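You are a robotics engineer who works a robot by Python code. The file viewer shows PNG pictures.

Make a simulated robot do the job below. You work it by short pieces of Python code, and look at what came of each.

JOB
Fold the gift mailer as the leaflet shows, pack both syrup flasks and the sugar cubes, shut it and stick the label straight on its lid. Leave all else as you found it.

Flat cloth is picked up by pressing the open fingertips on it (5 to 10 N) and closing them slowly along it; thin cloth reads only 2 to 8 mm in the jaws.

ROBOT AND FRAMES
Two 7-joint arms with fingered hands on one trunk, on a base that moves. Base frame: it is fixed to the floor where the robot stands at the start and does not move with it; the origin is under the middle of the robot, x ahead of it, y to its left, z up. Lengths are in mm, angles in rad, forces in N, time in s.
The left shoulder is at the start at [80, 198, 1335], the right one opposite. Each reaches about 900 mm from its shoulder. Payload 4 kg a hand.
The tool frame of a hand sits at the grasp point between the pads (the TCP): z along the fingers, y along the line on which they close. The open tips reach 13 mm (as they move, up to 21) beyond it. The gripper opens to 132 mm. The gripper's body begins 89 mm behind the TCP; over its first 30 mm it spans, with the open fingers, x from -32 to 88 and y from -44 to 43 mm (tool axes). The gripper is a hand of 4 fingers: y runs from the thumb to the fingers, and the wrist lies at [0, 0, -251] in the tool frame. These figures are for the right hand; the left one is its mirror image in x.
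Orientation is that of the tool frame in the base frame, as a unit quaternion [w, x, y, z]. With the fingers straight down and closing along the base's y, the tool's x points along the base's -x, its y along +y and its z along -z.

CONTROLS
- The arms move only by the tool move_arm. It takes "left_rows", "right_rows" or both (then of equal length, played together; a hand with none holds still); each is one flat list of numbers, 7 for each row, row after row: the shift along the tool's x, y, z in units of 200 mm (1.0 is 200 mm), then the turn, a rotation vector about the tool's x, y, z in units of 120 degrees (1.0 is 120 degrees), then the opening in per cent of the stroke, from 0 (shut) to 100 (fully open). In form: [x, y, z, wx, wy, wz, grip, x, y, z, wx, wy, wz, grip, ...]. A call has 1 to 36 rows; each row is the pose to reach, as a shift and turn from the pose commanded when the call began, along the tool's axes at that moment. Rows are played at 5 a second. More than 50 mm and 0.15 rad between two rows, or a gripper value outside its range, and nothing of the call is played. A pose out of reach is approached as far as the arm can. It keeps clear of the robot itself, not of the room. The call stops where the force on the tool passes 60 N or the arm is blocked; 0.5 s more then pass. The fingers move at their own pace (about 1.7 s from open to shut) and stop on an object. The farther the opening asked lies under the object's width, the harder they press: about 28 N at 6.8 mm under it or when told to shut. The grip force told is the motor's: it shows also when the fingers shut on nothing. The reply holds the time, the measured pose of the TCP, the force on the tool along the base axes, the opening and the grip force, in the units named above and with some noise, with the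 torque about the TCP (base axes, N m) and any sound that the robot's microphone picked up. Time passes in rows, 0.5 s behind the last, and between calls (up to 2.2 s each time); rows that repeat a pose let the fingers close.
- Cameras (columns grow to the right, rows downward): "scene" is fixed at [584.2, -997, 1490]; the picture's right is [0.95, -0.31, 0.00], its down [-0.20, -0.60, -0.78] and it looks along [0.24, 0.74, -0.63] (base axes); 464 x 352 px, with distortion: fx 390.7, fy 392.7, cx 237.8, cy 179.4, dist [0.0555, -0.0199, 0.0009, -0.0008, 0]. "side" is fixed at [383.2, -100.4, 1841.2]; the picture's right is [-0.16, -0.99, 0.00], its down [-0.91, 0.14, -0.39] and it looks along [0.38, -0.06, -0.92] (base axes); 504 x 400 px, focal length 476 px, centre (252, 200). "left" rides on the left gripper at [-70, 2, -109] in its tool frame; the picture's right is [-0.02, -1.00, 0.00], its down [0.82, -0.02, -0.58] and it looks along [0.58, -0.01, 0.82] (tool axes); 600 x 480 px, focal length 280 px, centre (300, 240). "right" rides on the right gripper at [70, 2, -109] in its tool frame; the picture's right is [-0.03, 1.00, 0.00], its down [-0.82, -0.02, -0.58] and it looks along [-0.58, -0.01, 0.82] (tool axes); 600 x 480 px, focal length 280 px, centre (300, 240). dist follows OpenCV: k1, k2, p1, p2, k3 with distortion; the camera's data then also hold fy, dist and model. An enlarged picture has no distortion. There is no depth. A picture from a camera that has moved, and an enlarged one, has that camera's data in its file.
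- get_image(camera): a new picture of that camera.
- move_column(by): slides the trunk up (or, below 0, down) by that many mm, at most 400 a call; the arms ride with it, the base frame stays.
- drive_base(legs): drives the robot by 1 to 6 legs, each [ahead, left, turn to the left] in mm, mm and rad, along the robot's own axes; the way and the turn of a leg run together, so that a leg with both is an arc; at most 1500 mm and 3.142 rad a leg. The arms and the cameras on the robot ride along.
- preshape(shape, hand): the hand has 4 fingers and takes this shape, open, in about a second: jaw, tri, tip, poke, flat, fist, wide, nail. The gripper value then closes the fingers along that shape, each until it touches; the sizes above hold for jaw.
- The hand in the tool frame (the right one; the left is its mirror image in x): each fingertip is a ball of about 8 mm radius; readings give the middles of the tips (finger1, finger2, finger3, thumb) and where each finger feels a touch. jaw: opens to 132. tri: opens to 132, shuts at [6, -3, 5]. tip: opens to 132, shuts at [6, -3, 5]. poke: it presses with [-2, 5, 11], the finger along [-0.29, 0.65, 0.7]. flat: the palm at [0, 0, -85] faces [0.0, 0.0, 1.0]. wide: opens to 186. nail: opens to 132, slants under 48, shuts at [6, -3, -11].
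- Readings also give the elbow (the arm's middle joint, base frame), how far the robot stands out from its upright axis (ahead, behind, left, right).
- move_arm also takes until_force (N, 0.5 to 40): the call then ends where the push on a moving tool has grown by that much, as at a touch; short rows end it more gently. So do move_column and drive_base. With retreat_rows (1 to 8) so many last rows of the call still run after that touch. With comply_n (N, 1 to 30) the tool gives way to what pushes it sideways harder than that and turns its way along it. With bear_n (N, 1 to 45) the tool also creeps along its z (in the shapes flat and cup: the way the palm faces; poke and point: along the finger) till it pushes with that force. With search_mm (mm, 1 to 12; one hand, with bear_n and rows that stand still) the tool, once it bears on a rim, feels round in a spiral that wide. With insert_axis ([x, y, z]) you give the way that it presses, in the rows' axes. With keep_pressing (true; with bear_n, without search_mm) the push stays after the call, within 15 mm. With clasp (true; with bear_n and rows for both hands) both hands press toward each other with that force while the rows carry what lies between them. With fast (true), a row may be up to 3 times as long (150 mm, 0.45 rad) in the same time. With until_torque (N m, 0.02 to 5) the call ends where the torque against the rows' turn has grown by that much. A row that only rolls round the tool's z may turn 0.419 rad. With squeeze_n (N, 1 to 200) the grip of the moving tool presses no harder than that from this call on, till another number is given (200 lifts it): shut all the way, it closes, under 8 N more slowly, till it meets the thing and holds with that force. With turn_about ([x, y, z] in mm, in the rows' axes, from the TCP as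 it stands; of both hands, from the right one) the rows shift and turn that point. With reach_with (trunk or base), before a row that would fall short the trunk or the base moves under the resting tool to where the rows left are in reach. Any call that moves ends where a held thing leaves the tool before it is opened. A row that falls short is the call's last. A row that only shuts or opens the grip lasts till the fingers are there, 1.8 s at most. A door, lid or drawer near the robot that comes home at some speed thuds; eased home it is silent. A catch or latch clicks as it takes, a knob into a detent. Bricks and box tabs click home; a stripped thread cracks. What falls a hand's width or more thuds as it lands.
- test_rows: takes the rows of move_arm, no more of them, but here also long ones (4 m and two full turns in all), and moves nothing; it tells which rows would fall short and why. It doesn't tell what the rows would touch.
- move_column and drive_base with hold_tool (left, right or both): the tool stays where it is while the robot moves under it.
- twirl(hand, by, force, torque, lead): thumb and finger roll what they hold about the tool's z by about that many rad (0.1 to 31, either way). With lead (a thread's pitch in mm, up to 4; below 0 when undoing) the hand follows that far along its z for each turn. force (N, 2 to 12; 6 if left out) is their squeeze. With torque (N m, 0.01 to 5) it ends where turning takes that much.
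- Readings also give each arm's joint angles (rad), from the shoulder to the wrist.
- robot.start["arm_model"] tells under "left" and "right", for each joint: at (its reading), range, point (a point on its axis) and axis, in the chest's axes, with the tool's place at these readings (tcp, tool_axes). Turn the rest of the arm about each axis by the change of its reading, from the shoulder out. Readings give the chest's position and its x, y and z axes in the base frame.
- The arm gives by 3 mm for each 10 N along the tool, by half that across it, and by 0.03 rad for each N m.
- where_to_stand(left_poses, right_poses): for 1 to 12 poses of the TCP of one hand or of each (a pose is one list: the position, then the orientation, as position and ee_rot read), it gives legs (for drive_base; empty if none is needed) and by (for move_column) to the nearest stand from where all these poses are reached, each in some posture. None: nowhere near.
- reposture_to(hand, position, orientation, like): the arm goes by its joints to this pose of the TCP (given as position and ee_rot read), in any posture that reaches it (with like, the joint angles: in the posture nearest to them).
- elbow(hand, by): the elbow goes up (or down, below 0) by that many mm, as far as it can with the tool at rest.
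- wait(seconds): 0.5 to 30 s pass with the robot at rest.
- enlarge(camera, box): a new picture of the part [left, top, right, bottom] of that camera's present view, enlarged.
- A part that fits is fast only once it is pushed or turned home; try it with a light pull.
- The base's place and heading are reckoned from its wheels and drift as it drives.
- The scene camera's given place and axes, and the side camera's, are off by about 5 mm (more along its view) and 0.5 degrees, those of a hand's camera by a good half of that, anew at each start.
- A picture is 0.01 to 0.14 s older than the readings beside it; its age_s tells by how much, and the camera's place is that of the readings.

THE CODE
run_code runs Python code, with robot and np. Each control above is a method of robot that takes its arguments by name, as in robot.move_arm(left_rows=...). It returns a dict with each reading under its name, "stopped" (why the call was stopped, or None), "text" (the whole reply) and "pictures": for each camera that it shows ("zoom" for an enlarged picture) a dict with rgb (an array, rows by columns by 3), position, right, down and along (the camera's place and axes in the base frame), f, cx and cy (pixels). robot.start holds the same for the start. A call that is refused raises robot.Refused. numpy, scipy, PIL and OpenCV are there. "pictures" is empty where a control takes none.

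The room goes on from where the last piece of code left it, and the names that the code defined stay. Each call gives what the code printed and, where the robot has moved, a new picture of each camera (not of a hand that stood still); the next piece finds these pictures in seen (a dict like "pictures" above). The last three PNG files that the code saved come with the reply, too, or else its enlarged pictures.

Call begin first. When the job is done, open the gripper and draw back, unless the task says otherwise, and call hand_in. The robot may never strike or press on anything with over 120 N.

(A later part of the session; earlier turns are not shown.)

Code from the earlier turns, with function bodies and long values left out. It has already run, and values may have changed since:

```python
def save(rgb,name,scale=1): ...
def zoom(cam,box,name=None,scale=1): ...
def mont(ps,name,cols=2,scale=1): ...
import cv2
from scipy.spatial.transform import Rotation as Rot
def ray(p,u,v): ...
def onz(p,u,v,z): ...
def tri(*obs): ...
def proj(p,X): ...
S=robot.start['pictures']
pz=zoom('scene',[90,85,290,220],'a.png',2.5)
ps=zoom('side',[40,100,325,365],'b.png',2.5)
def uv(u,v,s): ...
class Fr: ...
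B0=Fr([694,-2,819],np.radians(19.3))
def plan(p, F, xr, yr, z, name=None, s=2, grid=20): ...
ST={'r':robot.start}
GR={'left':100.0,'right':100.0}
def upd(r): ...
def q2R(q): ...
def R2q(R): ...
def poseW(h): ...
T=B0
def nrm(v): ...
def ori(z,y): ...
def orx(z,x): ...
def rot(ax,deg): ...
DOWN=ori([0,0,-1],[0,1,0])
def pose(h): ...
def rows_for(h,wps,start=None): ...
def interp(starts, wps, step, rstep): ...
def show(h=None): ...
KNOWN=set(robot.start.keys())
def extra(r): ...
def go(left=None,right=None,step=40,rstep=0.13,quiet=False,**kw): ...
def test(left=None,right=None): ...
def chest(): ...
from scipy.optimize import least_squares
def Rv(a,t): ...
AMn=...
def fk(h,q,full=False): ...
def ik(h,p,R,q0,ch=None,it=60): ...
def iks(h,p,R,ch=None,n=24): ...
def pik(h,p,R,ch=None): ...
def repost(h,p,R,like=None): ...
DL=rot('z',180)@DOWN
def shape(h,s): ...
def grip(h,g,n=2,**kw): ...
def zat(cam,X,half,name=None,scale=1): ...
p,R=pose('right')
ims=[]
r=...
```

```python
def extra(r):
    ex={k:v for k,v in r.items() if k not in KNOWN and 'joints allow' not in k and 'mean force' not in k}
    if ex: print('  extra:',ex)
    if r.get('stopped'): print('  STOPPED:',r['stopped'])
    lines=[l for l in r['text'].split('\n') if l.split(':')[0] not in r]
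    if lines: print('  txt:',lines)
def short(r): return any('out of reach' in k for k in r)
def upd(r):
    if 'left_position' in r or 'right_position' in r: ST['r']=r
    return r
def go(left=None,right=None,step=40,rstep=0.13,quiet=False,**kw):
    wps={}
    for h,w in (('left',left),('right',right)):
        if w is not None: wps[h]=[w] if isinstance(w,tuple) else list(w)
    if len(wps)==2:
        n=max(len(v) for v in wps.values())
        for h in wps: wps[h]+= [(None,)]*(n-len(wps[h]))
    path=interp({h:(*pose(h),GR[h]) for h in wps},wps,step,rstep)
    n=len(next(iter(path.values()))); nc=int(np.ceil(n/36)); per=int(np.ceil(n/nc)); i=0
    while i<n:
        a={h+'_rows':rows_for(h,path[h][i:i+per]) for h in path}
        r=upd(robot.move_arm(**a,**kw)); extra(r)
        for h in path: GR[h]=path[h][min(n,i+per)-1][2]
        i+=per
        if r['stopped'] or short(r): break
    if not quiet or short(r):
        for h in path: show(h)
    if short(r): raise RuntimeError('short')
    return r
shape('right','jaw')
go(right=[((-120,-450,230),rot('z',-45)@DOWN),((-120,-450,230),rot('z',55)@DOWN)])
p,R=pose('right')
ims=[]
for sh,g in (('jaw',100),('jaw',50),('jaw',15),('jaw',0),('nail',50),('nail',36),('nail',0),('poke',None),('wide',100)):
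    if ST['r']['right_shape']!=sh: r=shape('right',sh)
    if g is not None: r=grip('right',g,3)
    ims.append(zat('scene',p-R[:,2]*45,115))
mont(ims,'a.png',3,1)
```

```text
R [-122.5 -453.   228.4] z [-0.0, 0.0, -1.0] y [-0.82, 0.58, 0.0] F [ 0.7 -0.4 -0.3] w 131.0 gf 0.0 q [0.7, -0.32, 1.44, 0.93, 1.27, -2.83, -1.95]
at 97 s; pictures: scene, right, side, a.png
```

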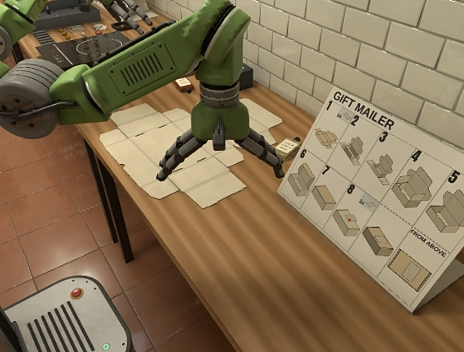

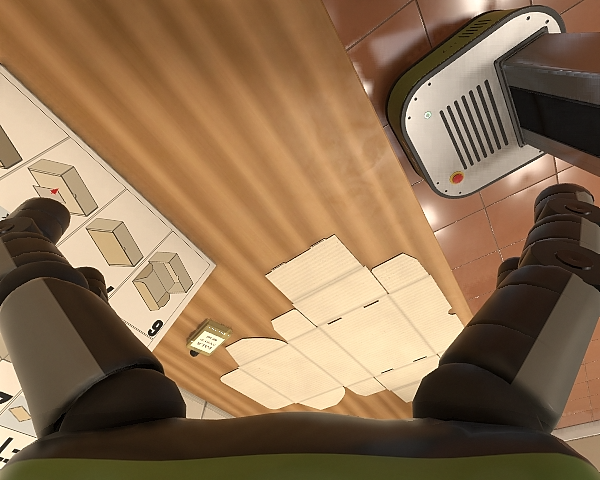

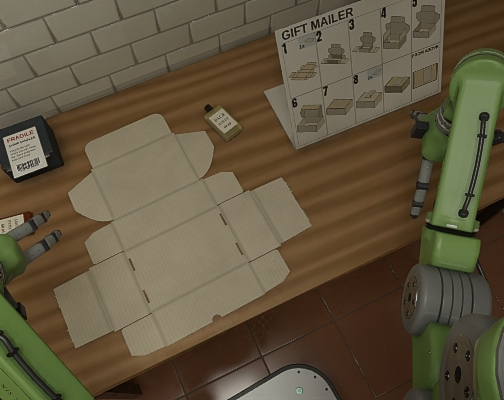

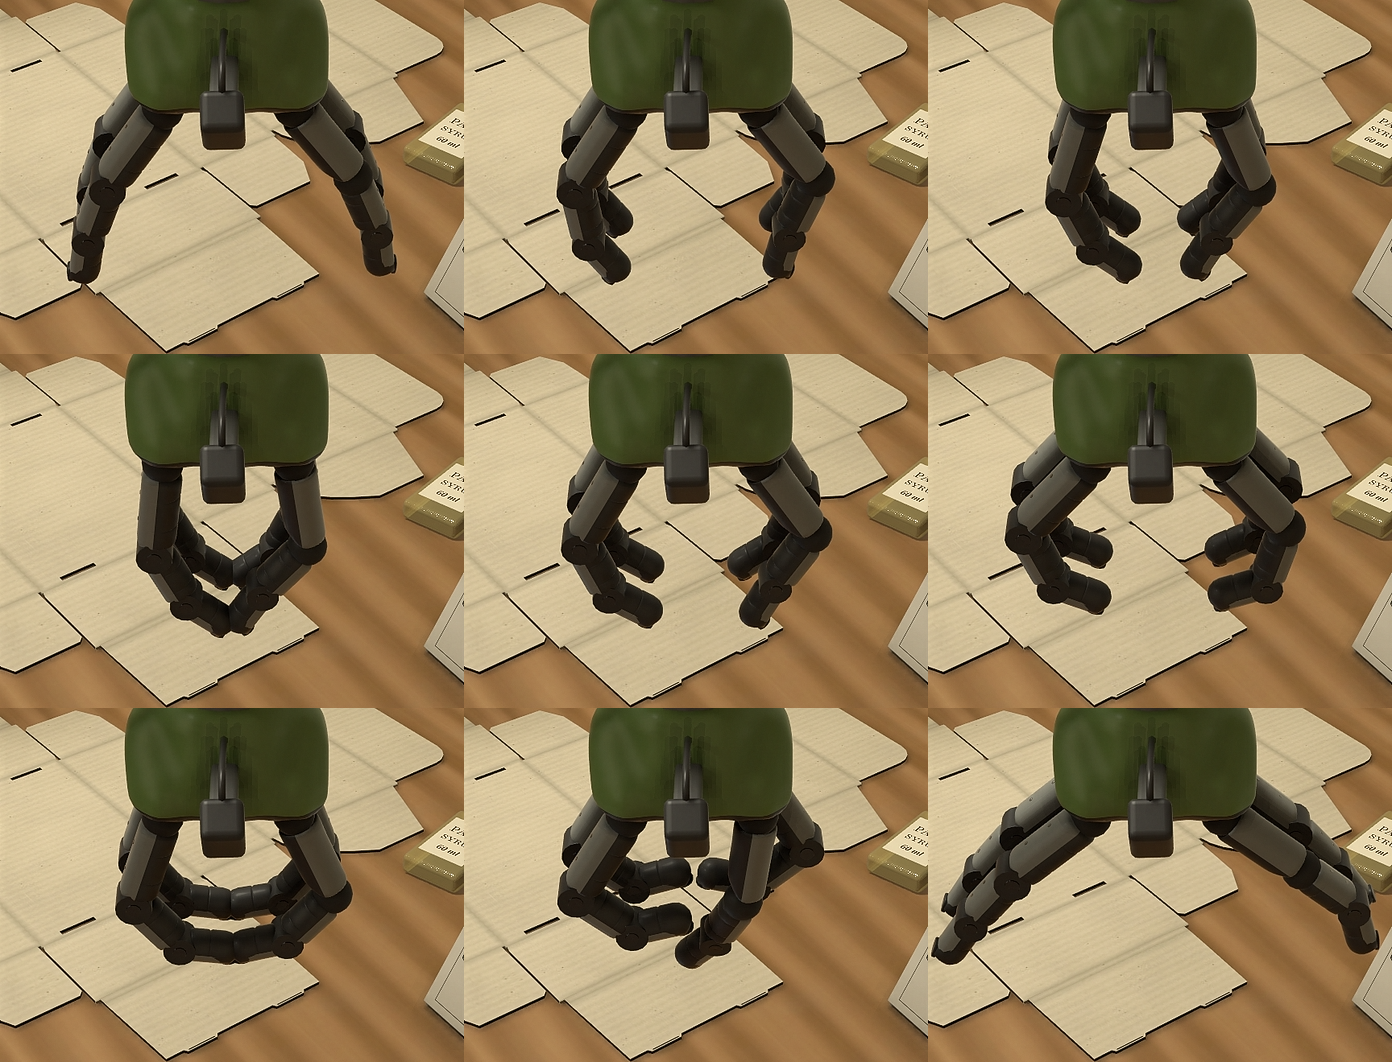

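```python
class Fr3:
    def __init__(s,o,R): s.o=np.array(o,float); s.R=R
    def w(s,X): return np.asarray(X,float)@s.R.T+s.o
    def l(s,X): return (np.asarray(X,float)-s.o)@s.R
def prof(p_,xo=18):
    P_,R=poseW('right'); F=Fr3(P_,np.stack([-R[:,2],R[:,1],R[:,0]],1))
    return plan(p_,F,[-30,110],[-100,100],xo,None,s=3.2,grid=10)
ims=[]
for sh,g in (('jaw',100),('jaw',30),('jaw',10),('jaw',0),('nail',36),('nail',15)):
    if ST['r']['right_shape']!=sh: r=shape('right',sh)
    if g is not None: r=grip('right',g,3)
    ims.append(prof(zat('scene',p-R[:,2]*45,115)))
    print(r['right_fingertips'])
mont(ims,'a.png',2,1)
r=grip('right',36,3)
mont([zoom('right',[200,160,300,260]),zoom('right',[310,160,410,260]),zat('scene',p+R[:,2]*-10,45)],'b.png',3,0.8)
```

```text
[[18.3, 74.0, 5.0], [-18.0, 74.6, 4.3], [-18.5, -74.4, 4.8], [18.1, -73.8, 5.3]]
[[17.8, 28.0, 5.4], [-18.0, 28.0, 4.8], [-18.3, -27.2, 5.6], [17.9, -27.5, 5.1]]
[[17.6, 14.1, 5.5], [-18.3, 13.8, 5.2], [-17.8, -14.1, 4.2], [17.4, -13.8, 5.0]]
[[18.3, 5.0, 4.0], [-17.9, 5.5, 5.0], [-18.3, -4.1, 5.4], [18.2, -5.3, 4.2]]
[[18.7, 31.1, -10.7], [-17.5, 32.2, -10.7], [-17.9, -30.9, -11.5], [17.9, -31.4, -10.9]]
[[17.7, 15.9, -11.5], [-18.2, 15.4, -11.2], [-17.7, -16.9, -10.6], [17.8, -18.1, -11.3]]
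at 111 s; pictures: scene, right, side, a.png, b.png
```

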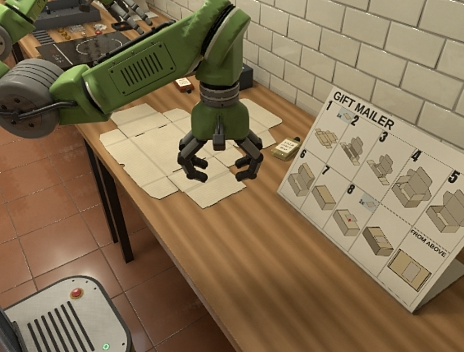

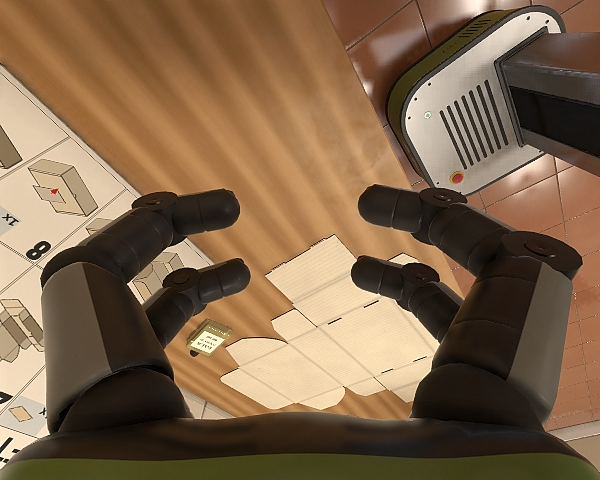

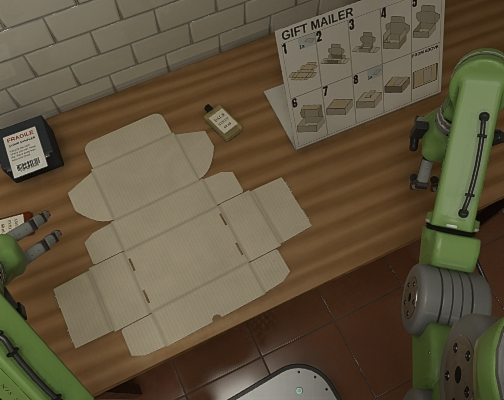

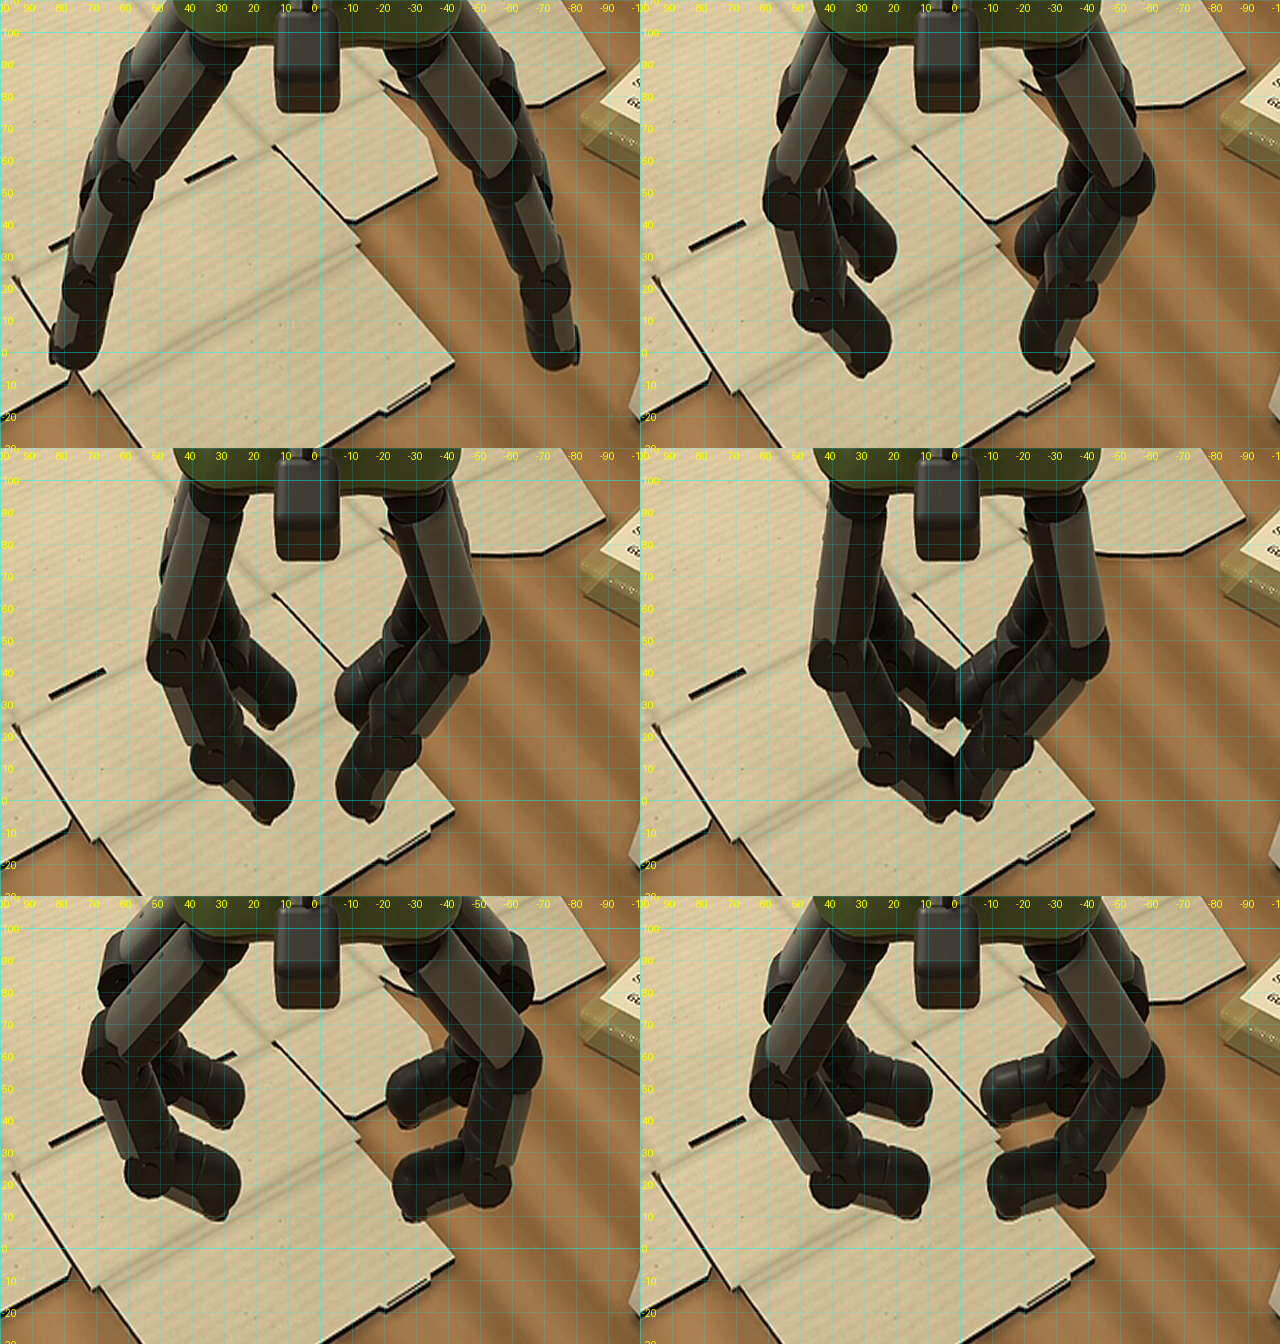

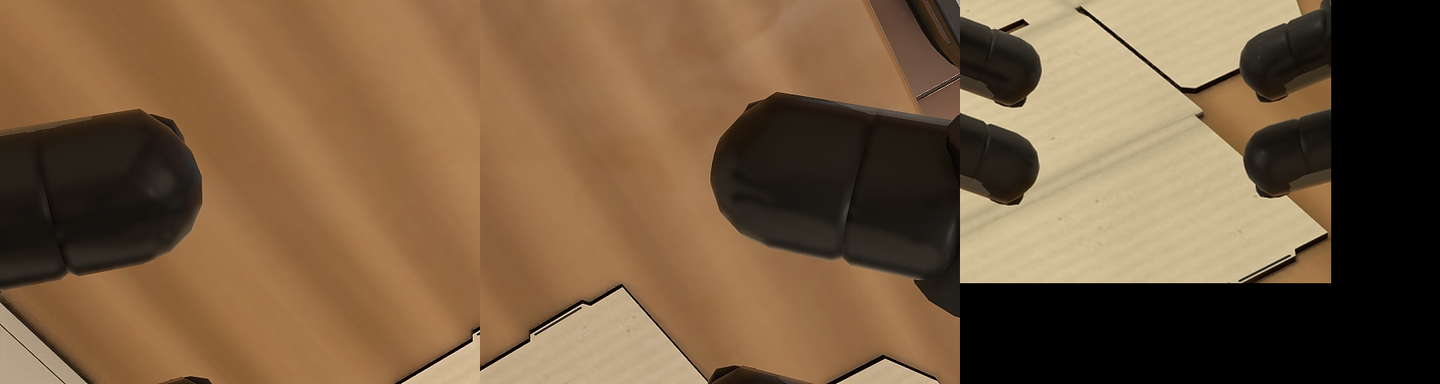

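```python
shape('right','wide'); shape('left','wide')
views=[]
def snap(h):
    r=upd(robot.wait(seconds=0.5)); p=robot.get_image(camera=h)['pictures'][h]; views.append((h,p,poseW(h))); return p
go(left=((-100,330,260),rot('y',-25)@DL),right=[((-120,-300,200),DOWN),((-60,-30,200),rot('y',15)@DOWN)],quiet=True); snap('right')
for p_,R_ in (((-20,-110,170),rot('z',70)@rot('y',10)@DOWN),((30,40,170),rot('z',-80)@rot('y',0)@DOWN),((60,0,170),rot('z',-150)@rot('y',10)@DOWN),((-40,-60,110),rot('z',-10)@rot('y',-10)@DOWN)):
    go(right=(p_,R_),quiet=True); snap('right')
go(right=((-100,-330,240),rot('y',-25)@DOWN),quiet=True)
for p_,R_ in (((-60,30,200),rot('y',15)@DL),((-20,110,170),rot('z',-70)@rot('y',10)@DL),((30,-40,170),rot('z',80)@DL),((60,0,170),rot('z',150)@rot('y',10)@DL),((-40,60,110),rot('z',10)@rot('y',-10)@DL)):
    go(left=(p_,R_),quiet=True); snap('left')
go(left=((-100,330,240),rot('y',-25)@DL))
mont([v[1] for v in views],'a.png',4,0.6)
```

```text
extra: {'stops so far': 1, 'stopped in row 6 (right hand)': "the arm was blocked (arm near the robot's body); the commanded pose is now the measured one"}
  STOPPED: stopped in row 6 (right hand): the arm was blocked (arm near the robot's body); the commanded pose is now the measured one
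  extra: {'stops so far': 1}
  extra: {'stops so far': 1}
  extra: {'stops so far': 1}
  extra: {'stops so far': 1}
  extra: {'stops so far': 1}
  extra: {'stops so far': 2, 'stopped in row 6 (left hand)': "the arm was blocked (arm near the robot's body); the commanded pose is now the measured one"}
  STOPPED: stopped in row 6 (left hand): the arm was blocked (arm near the robot's body); the commanded pose is now the measured one
L [-74.7 204.2 179.7] z [0.31, 0.02, -0.95] y [0.08, -1.0, 0.01] F [-0.  -0.1  0.3] w 185.7 gf 0.0 q [-0.01, -1.04, 1.68, 1.23, 0.58, -1.88, -0.9]
at 159 s; pictures: scene, right, left, side, a.png
```

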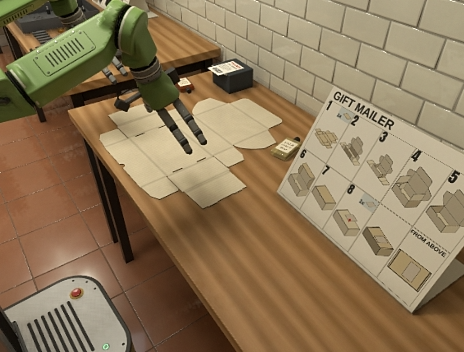

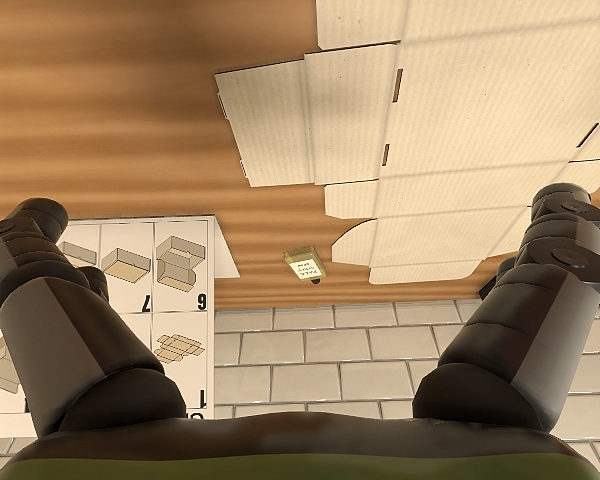

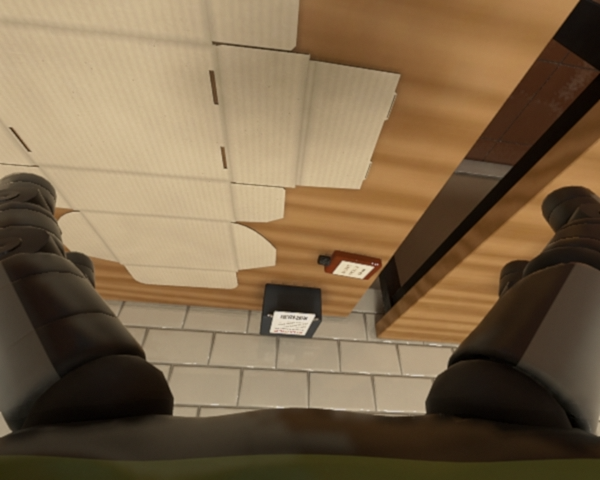

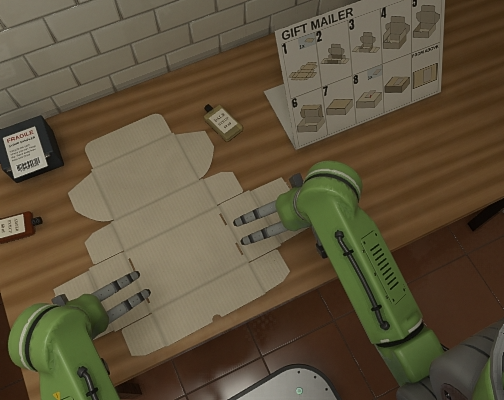

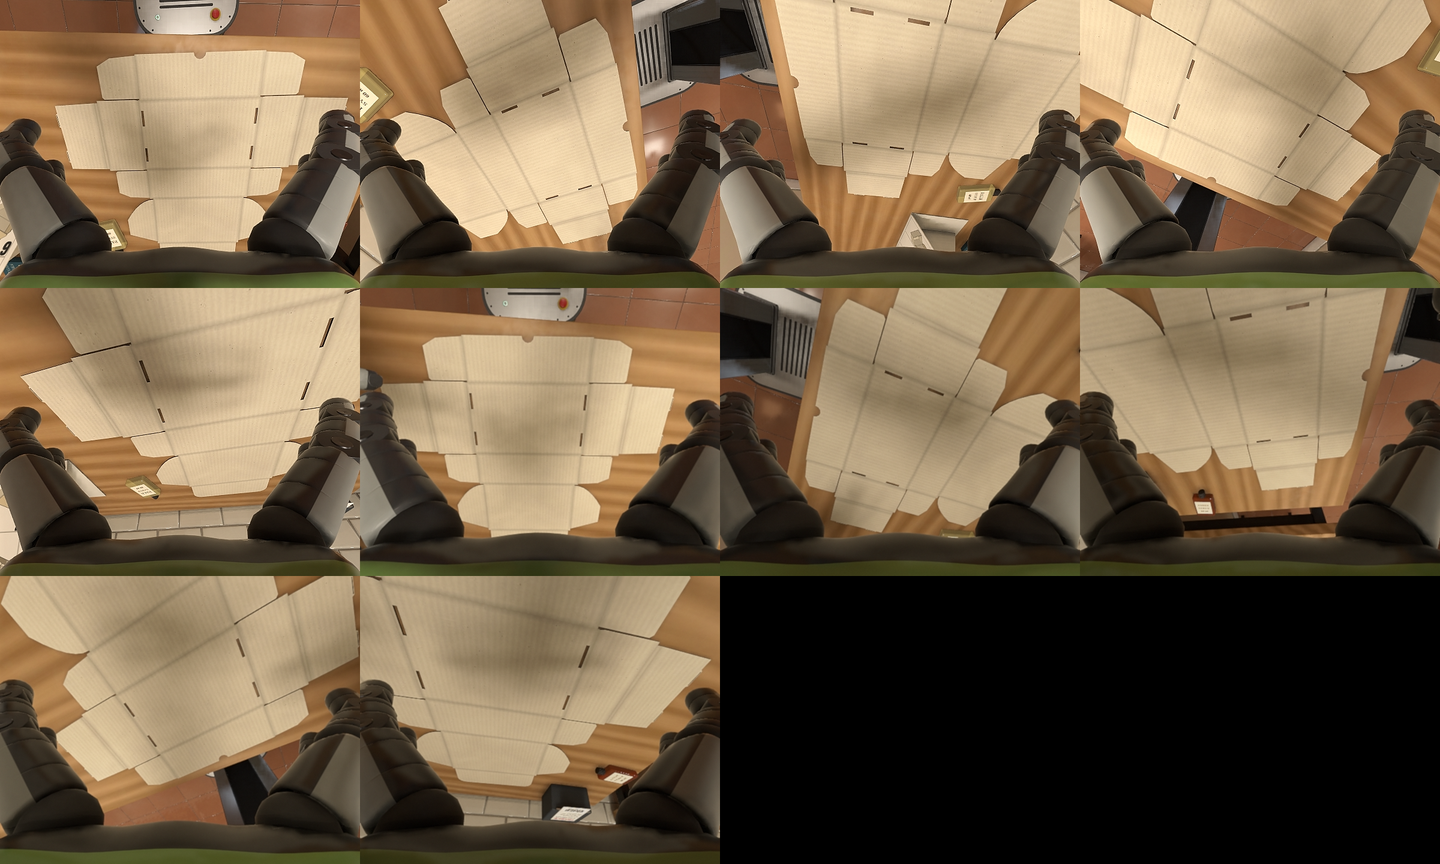

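```python
from scipy.ndimage import map_coordinates
# model outline from the side view
pl=plan(ps,B0,[-200,420],[-320,320],2,None,s=2,grid=0).astype(float)
bl=cv2.GaussianBlur(pl[...,2],(0,0),1.0)
mask=(bl>72).astype(np.uint8)
n,lab=cv2.connectedComponents(mask); mask=(lab==lab[800,640]).astype(np.uint8)
cs,_=cv2.findContours(mask,cv2.RETR_EXTERNAL,cv2.CHAIN_APPROX_NONE); c=max(cs,key=len)[:,0,:].astype(float)
from scipy.ndimage import gaussian_filter1d
cs_=gaussian_filter1d(c,4,axis=0,mode='wrap'); tg=np.roll(cs_,-6,0)-np.roll(cs_,6,0); tg/=np.linalg.norm(tg,axis=1)[:,None]
curv=np.linalg.norm(np.roll(tg,-8,0)-np.roll(tg,8,0),axis=1)
Mp=np.stack([420-cs_[:,1]/2-1.5,320-cs_[:,0]/2],1); Mt=np.stack([-tg[:,1],-tg[:,0]],1); Mn=np.stack([Mt[:,1],-Mt[:,0]],1)
def inside(P2): return map_coordinates(mask,[(420-1.5-P2[:,0])*2,(320-P2[:,1])*2],order=0)>0
if inside(Mp+3*Mn).mean()>0.5: Mn=-Mn
ok=(curv<0.15)&~inside(Mp+4*Mn)&~inside(Mp+9*Mn)&inside(Mp-6*Mn)&(np.abs(Mp[:,1])<280)|((curv<0.1)&(np.abs(Mp[:,1])>=280)&(np.abs(Mp[:,0])<15))
Mp=Mp[ok][::8];Mn=Mn[ok][::8]; print(len(Mp))
def camfix(p,d):
    Rc=np.stack([p['right'],p['down'],p['along']],1); q=dict(p); q['position']=np.array(p['position'])+Rc@d[:3]
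    Rn=Rc@Rot.from_rotvec(d[3:]/1000).as_matrix(); q['right'],q['down'],q['along']=Rn.T; return q
def edges(p,W3,N3,rng):
    img=np.asarray(p['rgb']).astype(float)[...,2]; ts=np.arange(-rng,rng+.01,0.25)
    Q=proj(p,(W3[:,None,:]+ts[None,:,None]*N3[:,None,:]).reshape(-1,3)).reshape(len(W3),len(ts),2)
    H,W=img.shape; inb=(Q[...,0]>2).all(1)&(Q[...,0]<W-3).all(1)&(Q[...,1]>2).all(1)&(Q[...,1]<H-3).all(1)&((W3-p['position'])@p['along']>30)
    v=map_coordinates(img,[Q[...,1],Q[...,0]],order=1); g=-gaussian_filter1d(v,3,axis=1,order=1); k=g.argmax(1); i=np.arange(len(k))
    rgb=np.asarray(p['rgb']).astype(float); outr=map_coordinates(rgb[...,0],[Q[:,-1,1],Q[:,-1,0]],order=1); inr=map_coordinates(rgb[...,0],[Q[:,0,1],Q[:,0,0]],order=1)
    good=inb&(v[:,0]>1.25*v[:,-1])&(outr>0.55*inr)&(inr>100)&(k>3)&(k<len(ts)-4)
    return good,Q[i,k]
allv=[(h,p) for h,p,_ in views]+[('side',ps),('scene',pz)]
names=['right','left','side','scene']
def unpack(x): return Fr([x[0],x[1],x[2]],x[3]/1000),x[4],{n:x[5+6*i:11+6*i] for i,n in enumerate(names)}
x=np.r_[B0.w([1.5,0,2]),B0.a*1000,1000,np.zeros(24)]
M3=np.c_[Mp,np.zeros(len(Mp))];N3=np.c_[Mn,np.zeros(len(Mp))]
for rng in (14,10,6,4):
    F,s,D=unpack(x); obs=[edges(camfix(p,D[h]),F.w(M3*s/1000),N3@F.R.T,rng) for h,p in allv]
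    def res(x,split=False):
        F,s,D=unpack(x); out=[]
        for (h,p),(g,Q) in zip(allv,obs):
            q=camfix(p,D[h]); Q_=Q[g]; d=np.array(q['along'])[None]+((Q_[:,0]-q['cx'])/q['f'])[:,None]*q['right']+((Q_[:,1]-q['cy'])/q['f'])[:,None]*q['down']
            X=q['position']+d*((F.o[2]-q['position'][2])/d[:,2])[:,None]
            out.append(((F.l(X)-M3[g]*s/1000)*N3[g]).sum(1))
        if split: return out
        pr=[D[n]/np.array([3,3,3,5,5,5] if n in('left','right') else [15,15,15,20,20,20])*3 for n in names]
        return np.concatenate(out+pr)
    x=least_squares(res,x,loss='soft_l1',f_scale=0.7).x
    print(rng,[(len(o),round(float(np.median(np.abs(o))),2)) for o in res(x,True)])
F,s,CAL=unpack(x); print(F.o,np.degrees(F.a),s,CAL); print(T.l(F.o))
```

```text
363
14 [(214, 0.34), (193, 0.4), (107, 0.64), (107, 0.42), (77, 1.0), (253, 0.39), (167, 0.53), (181, 0.35), (156, 0.68), (72, 0.59), (356, 0.17), (352, 0.19)]
10 [(259, 0.34), (250, 0.44), (189, 0.63), (207, 0.36), (192, 0.47), (281, 0.38), (251, 0.54), (192, 0.49), (211, 0.55), (207, 0.75), (362, 0.21), (359, 0.17)]
6 [(266, 0.42), (260, 0.49), (191, 0.53), (211, 0.32), (195, 0.47), (286, 0.47), (255, 0.53), (196, 0.5), (221, 0.49), (211, 0.78), (363, 0.22), (360, 0.18)]
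4 [(266, 0.42), (263, 0.48), (191, 0.57), (212, 0.27), (195, 0.52), (286, 0.37), (255, 0.51), (196, 0.5), (226, 0.5), (217, 0.79), (362, 0.22), (335, 0.15)]
[695.1   5.  801.5] 19.708218477616 1014.1648388002124 {'right': array([-1. , -3.1, -1.4, -3.3,  8.4,  0.6]), 'left': array([ 0.6,  0.9,  4.2,  4.4, -0.5,  1. ]), 'side': array([-3.4,  3.8,  3.3, -2.1, -1.8, -7. ]), 'scene': array([-0. ,  1.7, 10.4, -7.2,  1.3, -2.9])}
[  3.4   6.3 -17.5]
at 159 s; pictures: none, as the robot has not moved
```

```python
def extra(r):
    ex={k:v for k,v in r.items() if k not in KNOWN and 'joints allow' not in k and 'mean force' not in k and k!='stops so far' and not k.startswith('stopped in')}
    if ex: print('  extra:',ex)
    if r.get('stopped'): print('  STOPPED:',r['stopped'])
    lines=[l for l in r['text'].split('\n') if l.split(':')[0] not in r]
    if lines: print('  txt:',lines)
shape('right','jaw'); grip('right',40)
def meanF(h,t=0.6):
    r=upd(robot.wait(seconds=t)); return T.R.T@np.array(r.get(h+'_mean force',r[h+'_contact_force']))
for P_ in ((-30,-350),(0,-30)):
    go(right=((*P_,60),DOWN),quiet=True)
    go(right=((*P_,10),DOWN),quiet=True)
    r=go(right=((*P_,-20),DOWN),step=1.5,until_force=2)
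    print(meanF('right'),pose('right')[0],r['right_fingertips'])
    go(right=((*P_,60),DOWN),quiet=True)
```

```text
STOPPED: stopped in row 2 (right hand): the arm was blocked (arm near the robot's body); the commanded pose is now the measured one
  STOPPED: stopped in row 2 (right hand): the arm was blocked (arm near the robot's body); the commanded pose is now the measured one
  STOPPED: stopped in row 26 (right hand): the arm was blocked (arm near the robot's body); the commanded pose is now the measured one
R [ -61.7 -236.9  141. ] z [0.24, -0.0, -0.97] y [0.05, 1.0, 0.01] F [-0.2 -0.6  0.6] w 52.1 gf 0.1 q [0.13, -0.88, 1.59, 1.07, 0.62, -1.88, -1.03]
[ 0.1 -0.2 -0.4] [ -61.5 -236.9  141. ] [[18.2, 33.4, 5.5], [-18.7, 34.0, 4.3], [-18.2, -34.7, 6.2], [18.4, -34.0, 4.9]]
  STOPPED: stopped in row 1 (right hand): the arm was blocked (arm near the robot's body); the commanded pose is now the measured one
  STOPPED: stopped in row 10 (right hand): the force on the tool changed by as much as was asked; the commanded pose now lies on the row's line, as far along as the tool got
R [  0.4 -29.7  -1.4] z [-0.0, 0.0, -1.0] y [0.01, 1.0, 0.0] F [ 0.2  0.  -1. ] w 52.1 gf 0.1 q [-0.36, 0.06, 0.97, 0.36, 0.5, -1.67, -0.69]
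[-0.1  0.1  0.5] [  0.7 -29.9  -1.6] [[18.2, 33.4, 5.5], [-18.7, 34.0, 4.3], [-18.2, -34.7, 6.2], [18.4, -34.0, 4.9]]
at 179 s; pictures: scene, right, side
```

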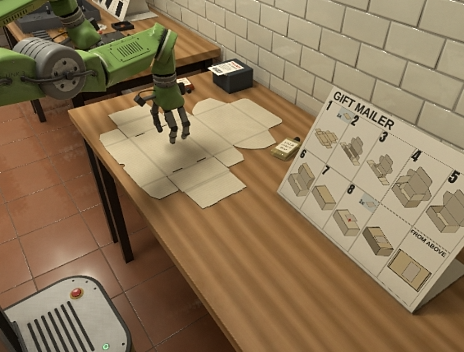

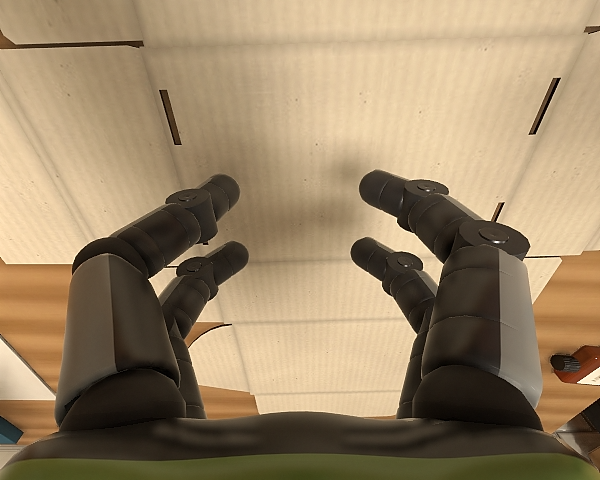

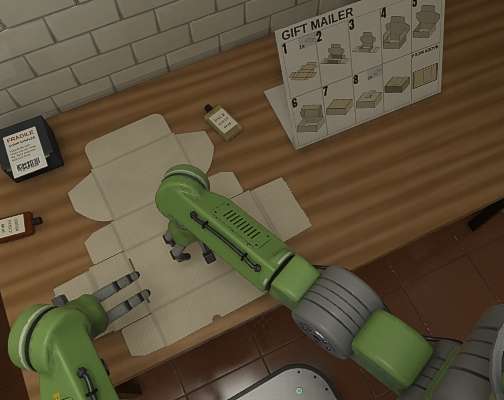

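```python
def wristd(h,p,R):
    c,Rc=chest(); sh=c+Rc@AMn[h]['p'][1]; return float(np.linalg.norm(np.array(p)-251*R[:,2]-sh))
def go(left=None,right=None,step=40,rstep=0.13,quiet=False,wmin=425,pre=True,**kw):
    wps={}
    for h,w in (('left',left),('right',right)):
        if w is not None: wps[h]=[w] if isinstance(w,tuple) else list(w)
    if len(wps)==2:
        n=max(len(v) for v in wps.values())
        for h in wps: wps[h]+= [(None,)]*(n-len(wps[h]))
    path=interp({h:(*pose(h),GR[h]) for h in wps},wps,step,rstep)
    for h in path:
        d0=wristd(h,*pose(h)); d=[wristd(h,p,R) for p,R,g in path[h]]
        if min(d)<min(wmin,d0-3): raise RuntimeError(f'{h} wrist too near {min(d):.0f}')
    n=len(next(iter(path.values()))); nc=int(np.ceil(n/36)); per=int(np.ceil(n/nc)); i=0
    if pre:
        idx=sorted(set(np.linspace(0,n-1,min(n,30)).round().astype(int)))
        t=robot.test_rows(**{h+'_rows':rows_for(h,[path[h][k] for k in idx]) for h in path})['text']
        if 'fall short' in t: raise RuntimeError(f'n={len(idx)} '+t)
    while i<n:
        a={h+'_rows':rows_for(h,path[h][i:i+per]) for h in path}
        r=upd(robot.move_arm(**a,**kw)); extra(r)
        for h in path: GR[h]=path[h][min(n,i+per)-1][2]
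        i+=per
        if r['stopped'] or short(r): break
    bad=short(r) or (r['stopped'] and 'as much as was asked' not in r['stopped'])
    if not quiet or bad:
        for h in path: show(h)
    if bad: raise RuntimeError('short/stopped')
    return r
for P_ in ((0,-30),(20,-345)):
    go(right=((*P_,60),DOWN),quiet=True)
    go(right=((*P_,6),DOWN),quiet=True)
    r=go(right=((*P_,-12),DOWN),step=1.0,until_force=4,quiet=True)
    print(meanF('right'),pose('right')[0])
    upd(robot.move_arm(right_rows=[0,0,1/200,0,0,0,40]*2)); print(meanF('right'),pose('right')[0])
    upd(robot.move_arm(right_rows=[0,0,1/200,0,0,0,40]*2)); print(meanF('right'),pose('right')[0],ST['r']['right_fingertips'])
    go(right=((*P_,60),DOWN))
```

```text
extra: {'right_touch': [None, [-17.6, 33.6, 14.6], None, None]}
  STOPPED: stopped in row 12 (right hand): the force on the tool changed by as much as was asked; the commanded pose now lies on the row's line, as far along as the tool got
[0.9 0.  1.7] [  1.4 -29.6  -2.3]
[0.4 0.7 1.4] [  1.3 -29.6  -2.3]
[-1.3  0.7  4.7] [  1.5 -29.3  -2.1] [[18.0, 33.2, 5.3], [-17.7, 34.3, 6.2], [-18.5, -35.3, 6.3], [18.4, -34.0, 4.9]]
R [ -1.9 -28.7  58.4] z [0.0, -0.0, -1.0] y [-0.0, 1.0, -0.0] F [ 1.2 -0.9  0.2] w 52.7 gf 0.0 q [-0.36, -0.04, 1.19, 0.38, 0.58, -1.85, -0.61]
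  STOPPED: stopped in row 15 (right hand): the force on the tool changed by as much as was asked; the commanded pose now lies on the row's line, as far along as the tool got
[ 0.2 -0.1  1. ] [  21.9 -343.6   -5.8]
[ 0.6 -0.3  1.5] [  21.6 -343.7   -6. ]
[-0.   0.5  3.5] [  21.6 -343.7   -6.1] [[18.1, 33.7, 4.7], [-18.2, 34.6, 5.1], [-18.5, -35.3, 6.3], [18.4, -34.0, 4.9]]
R [  18.9 -344.1   59.5] z [0.0, -0.01, -1.0] y [0.01, 1.0, -0.01] F [-0.2 -0.3  0.1] w 52.5 gf 0.0 q [0.32, 0.02, 1.1, 0.43, 0.59, -1.87, -1.28]
at 197 s; pictures: scene, right, side
```

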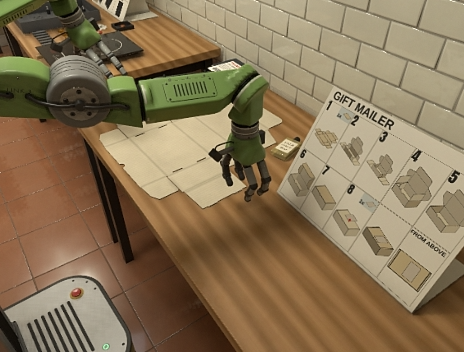

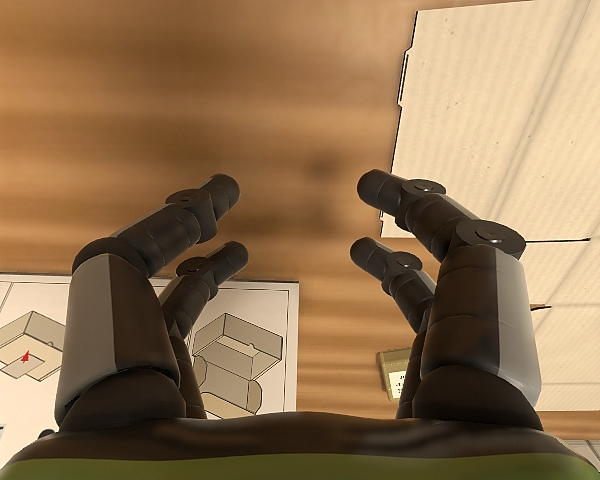

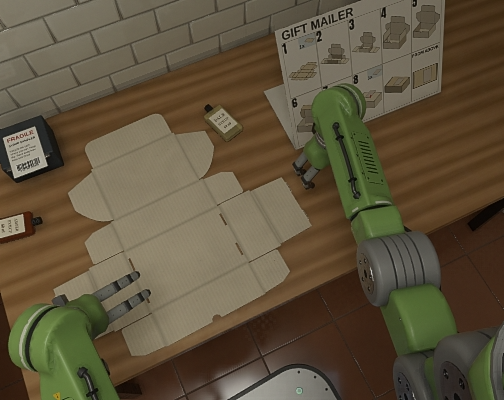

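```python
T=Fr([695.1,5.0,798.7],np.radians(19.71))
def fixp(p,cam): return camfix(p,CAL[cam])
S0={k:robot.start['pictures'][k] for k in('scene','side')}
S={k:fixp(S0[k],k) for k in S0}
def zoom(cam,box,name=None,scale=1):
    r=robot.enlarge(camera=cam,box=[int(round(b)) for b in box]); p=fixp(r['pictures']['zoom'],cam)
    if name: save(p['rgb'],name,scale)
    return p
def pic(cam): return fixp(robot.get_image(camera=cam)['pictures'][cam],cam)
def zat(cam,X,half,name=None,scale=1):
    p=S[cam] if cam in('scene','side') else pic(cam)
    c=proj(p,T.w(X))[0]; d=np.linalg.norm(T.w(X)-p['position']); hw=half*p['f']/d
    H,W=p['rgb'].shape[:2]; hw=min(hw,W/2); hh=hw*H/W
    c[0]=np.clip(c[0],hw,W-hw); c[1]=np.clip(c[1],hh,H-hh)
    return zoom(cam,[max(0,c[0]-hw),max(0,c[1]-hh),min(W,c[0]+hw),min(H,c[1]+hh)],name,scale)
def HO(h,yaw=0,lean=(0,0)):
    # lean: degrees by which the wrist is displaced toward +X,+Y
    R=rot('z',yaw)@(DOWN if h=='right' else DL); a=np.hypot(*lean)
    return R if a==0 else rot([-lean[1],lean[0],0],a)@R
def press(h,n=5,rows=4,**kw):
    r=upd(robot.move_arm(**{h+'_rows':[0,0,0,0,0,0,GR[h]]*rows},bear_n=n,keep_pressing=True,**kw)); extra(r); show(h); return r
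go(left=((10,190,130),HO('left',0,(0,10))))
shape('left','jaw'); grip('left',2)
RLh=HO('left',0,(0,18))
go(left=[((35,65,80),RLh),((35,65,24),RLh)])
go(left=((35,65,10),RLh),step=1.5,until_force=3)
press('left',6)
shape('right','nail'); grip('right',36)
RN=HO('right',90,(-10,0))
go(right=[((-30,-200,80),HO('right',40)),((-135,-50,50),RN),((-135,-50,20),RN)])
mont([zat('scene',(-150,-50,10),100),zat('right',(-160,-50,0),70)],'a.png',2)
```

```text
L [ 10.1 189.  130.2] z [-0.0, -0.17, -0.99] y [0.0, -0.99, 0.17] F [0.3 0.3 0.1] w 185.7 gf 0.2 q [0.08, -0.15, 1.37, 0.41, 0.85, -2.02, -0.97]
L [32.9 65.8 24.9] z [-0.0, -0.31, -0.95] y [-0.0, -0.95, 0.31] F [ 0.7 -0.1  0.7] w 1.5 gf 0.2 q [-0.11, 0.13, 0.9, 0.33, 0.8, -1.6, -1.06]
  extra: {'left_touch': [None, None, None, [-15.9, -11.8, 14.0]]}
  STOPPED: stopped in row 4 (left hand): the force on the tool changed by as much as was asked; the commanded pose now lies on the row's line, as far along as the tool got
L [33.1 65.9 20.8] z [-0.0, -0.31, -0.95] y [-0.0, -0.95, 0.31] F [-1.  -0.3  0.4] w 2.3 gf 0.0 q [-0.12, 0.14, 0.89, 0.33, 0.79, -1.59, -1.07]
  extra: {'left_still pressing with': 6, 'left_touch': [None, None, None, [-15.6, -10.2, 14.0]]}
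L [33.9 65.1 19.7] z [-0.0, -0.31, -0.95] y [-0.0, -0.95, 0.31] F [-1.1  1.4  5.9] w 2.3 gf 0.0 q [-0.12, 0.15, 0.87, 0.32, 0.79, -1.58, -1.07]
  extra: {'left_still pressing with': 6, 'left_touch': [None, None, None, [-17.5, -9.6, 14.1]]}
  extra: {'left_still pressing with': 6, 'left_touch': [None, None, None, [-18.4, -10.4, 13.5]]}
Traceback (most recent call last):
  File "code21", line 31, in <module>
    go(right=[((-30,-200,80),HO('right',40)),((-135,-50,50),RN),((-135,-50,20),RN)])
    ~~^^^^^^^^^^^^^^^^^^^^^^^^^^^^^^^^^^^^^^^^^^^^^^^^^^^^^^^^^^^^^^^^^^^^^^^^^^^^^^
  File "code20", line 14, in go
    if min(d)<min(wmin,d0-3): raise RuntimeError(f'{h} wrist too near {min(d):.0f}')
                              ^^^^^^^^^^^^^^^^^^^^^^^^^^^^^^^^^^^^^^^^^^^^^^^^^^^^^^
RuntimeError: right wrist too near 416
at 213 s; pictures: scene, right, left, side
```

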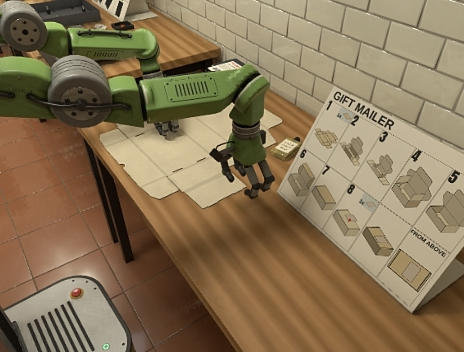

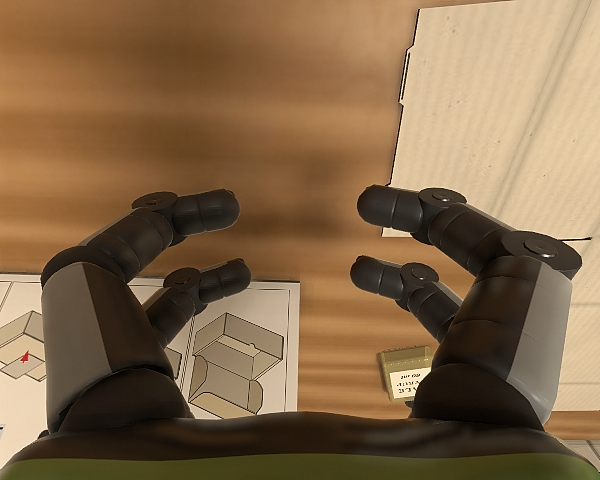

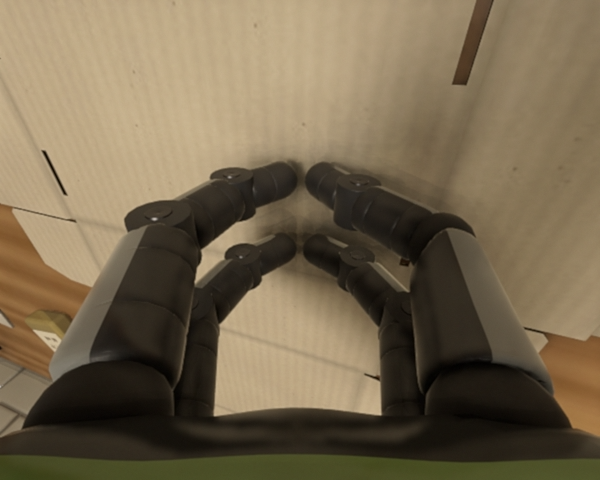

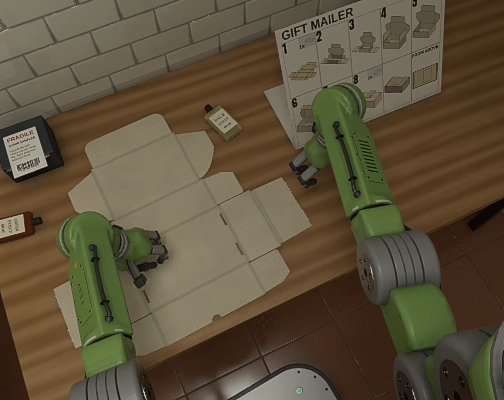

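```python
def wristd(h,p,R):
    c,Rc=chest(); sh=c+Rc@AMn[h]['p'][1]; v=Rc.T@(np.array(p)-251*R[:,2]-sh)
    q1=np.arctan2(v[1],v[0])*(1 if h=='left' else -1)
    return float(np.linalg.norm(v))+float(np.clip((-q1-0.05)/0.25,0,1))*75
print(chest()[0])
go(right=[((-30,-200,70),HO('right',40)),((-135,-50,45),RN),((-135,-50,20),RN)])
mont([zat('scene',(-150,-50,10),100),zat('right',(-160,-50,0),70)],'a.png',2)
```

```text
[-517.8   -7.   585. ]
  extra: {'left_still pressing with': 6, 'left_touch': [None, None, None, [-18.5, -10.6, 14.1]]}
R [-136.   -49.9   21.1] z [0.17, -0.0, -0.99] y [-0.99, -0.0, -0.17] F [ 0.5 -0.4  0.5] w 48.1 gf 0.1 q [-0.52, -0.72, 1.2, 1.03, 0.39, -1.62, -2.11]
at 217 s; pictures: scene, right, side, a.png
```

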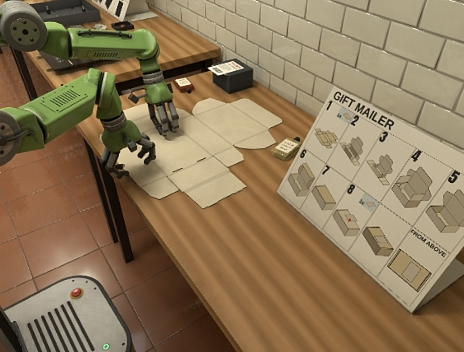

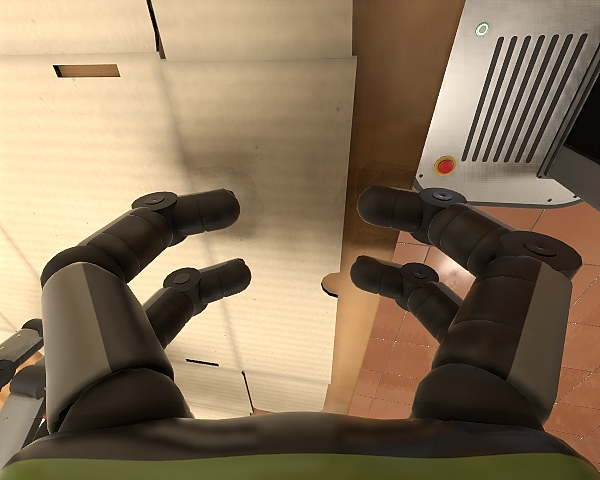

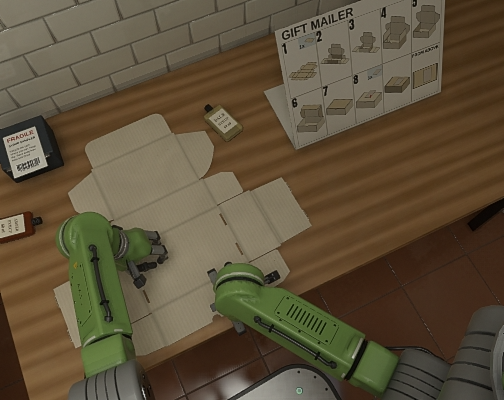

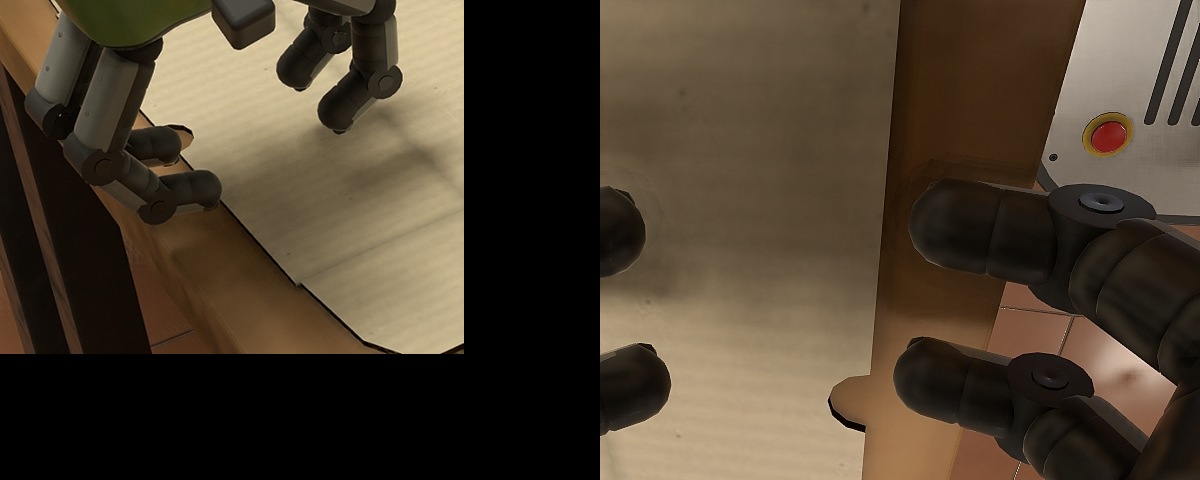

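```python
KNOWN|={'left_still pressing with','right_still pressing with'}
def tips(h):
    p,R=pose(h); return np.array(ST['r'][h+'_fingertips'])@R.T+p
def touch(h):
    t=ST['r'].get(h+'_touch'); return t
KNOWN|={'left_touch','right_touch'}
def st(h):
    p,R=pose(h); r=ST['r']; print(h[0].upper(),p,'F',T.R.T@np.array(r.get(h+'_mean force',r[h+'_contact_force'])),'w',r[h+'_width'],'touch',touch(h))
def rel(h,d,n=1,hold=2,g=None,**kw):
    p,R=pose(h); dl=R.T@np.array(d,float)/200; rows=[]
    if g is not None: GR[h]=float(g)
    for i in list(range(1,n+1))+[n]*hold: rows+=[*map(float,dl*i/n),0,0,0,GR[h]]
    r=upd(robot.move_arm(**{h+'_rows':rows},**kw)); extra(r); st(h); return r
go(right=((-135,-50,0),RN),step=1.5,until_force=2); st('right'); print(tips('right'))
for i in range(6):
    rel('right',(2,0,0),n=2)
print(tips('right'))
mont([zat('scene',(-150,-50,10),60),zat('right',(-160,-50,0),50)],'a.png',2)
```

```text
STOPPED: stopped in row 14 (right hand): the force on the tool changed by as much as was asked; the commanded pose now lies on the row's line, as far along as the tool got
R [-135.1  -49.5    4.4] z [0.17, -0.0, -0.99] y [-0.99, -0.0, -0.17] F [-0.  -0.7  1.8] w 48.2 gf 0.0 q [-0.52, -0.68, 1.15, 0.99, 0.37, -1.57, -2.13]
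R [-135.1  -49.5    4.4] F [-0.  -0.7  1.8] w 48.2 touch [[18.5, 32.9, -2.9], [-17.5, 32.7, -2.7], None, None]
[[-166.9  -67.6   10. ]
 [-168.3  -31.3   10.9]
 [-105.1  -31.4   20.8]
 [-105.8  -67.6   20.7]]
R [-132.4  -48.1    5.1] F [-0.4  0.1  0.3] w 48.2 touch None
R [-129.6  -48.4    3.9] F [-0.2 -0.5  0.4] w 48.2 touch [[18.3, 33.3, -2.8], [-18.3, 33.6, -2.8], None, None]
R [-128.6  -49.1    3.5] F [-0.3 -0.   0.2] w 48.2 touch [[18.3, 26.4, -5.3], None, None, None]
R [-128.   -49.2    5.8] F [-0.6 -0.5  0.9] w 48.3 touch [[18.7, 28.2, -3.7], [-18.3, 28.7, -3.6], None, None]
R [-125.9  -48.4    4.4] F [-3.1 -0.4  1.8] w 48.4 touch [[19.2, 28.5, -3.3], [-18.0, 29.2, -2.8], None, None]
R [-124.2  -48.9    4. ] F [-3.5 -0.9  1.4] w 48.4 touch [[13.5, 27.8, -2.9], [-21.3, 27.8, -2.8], None, None]
[[-157.2  -66.3    9.7]
 [-157.8  -31.     9.4]
 [ -94.1  -30.8   20.3]
 [ -94.8  -67.    20.3]]
at 226 s; pictures: scene, right, side, a.png
```

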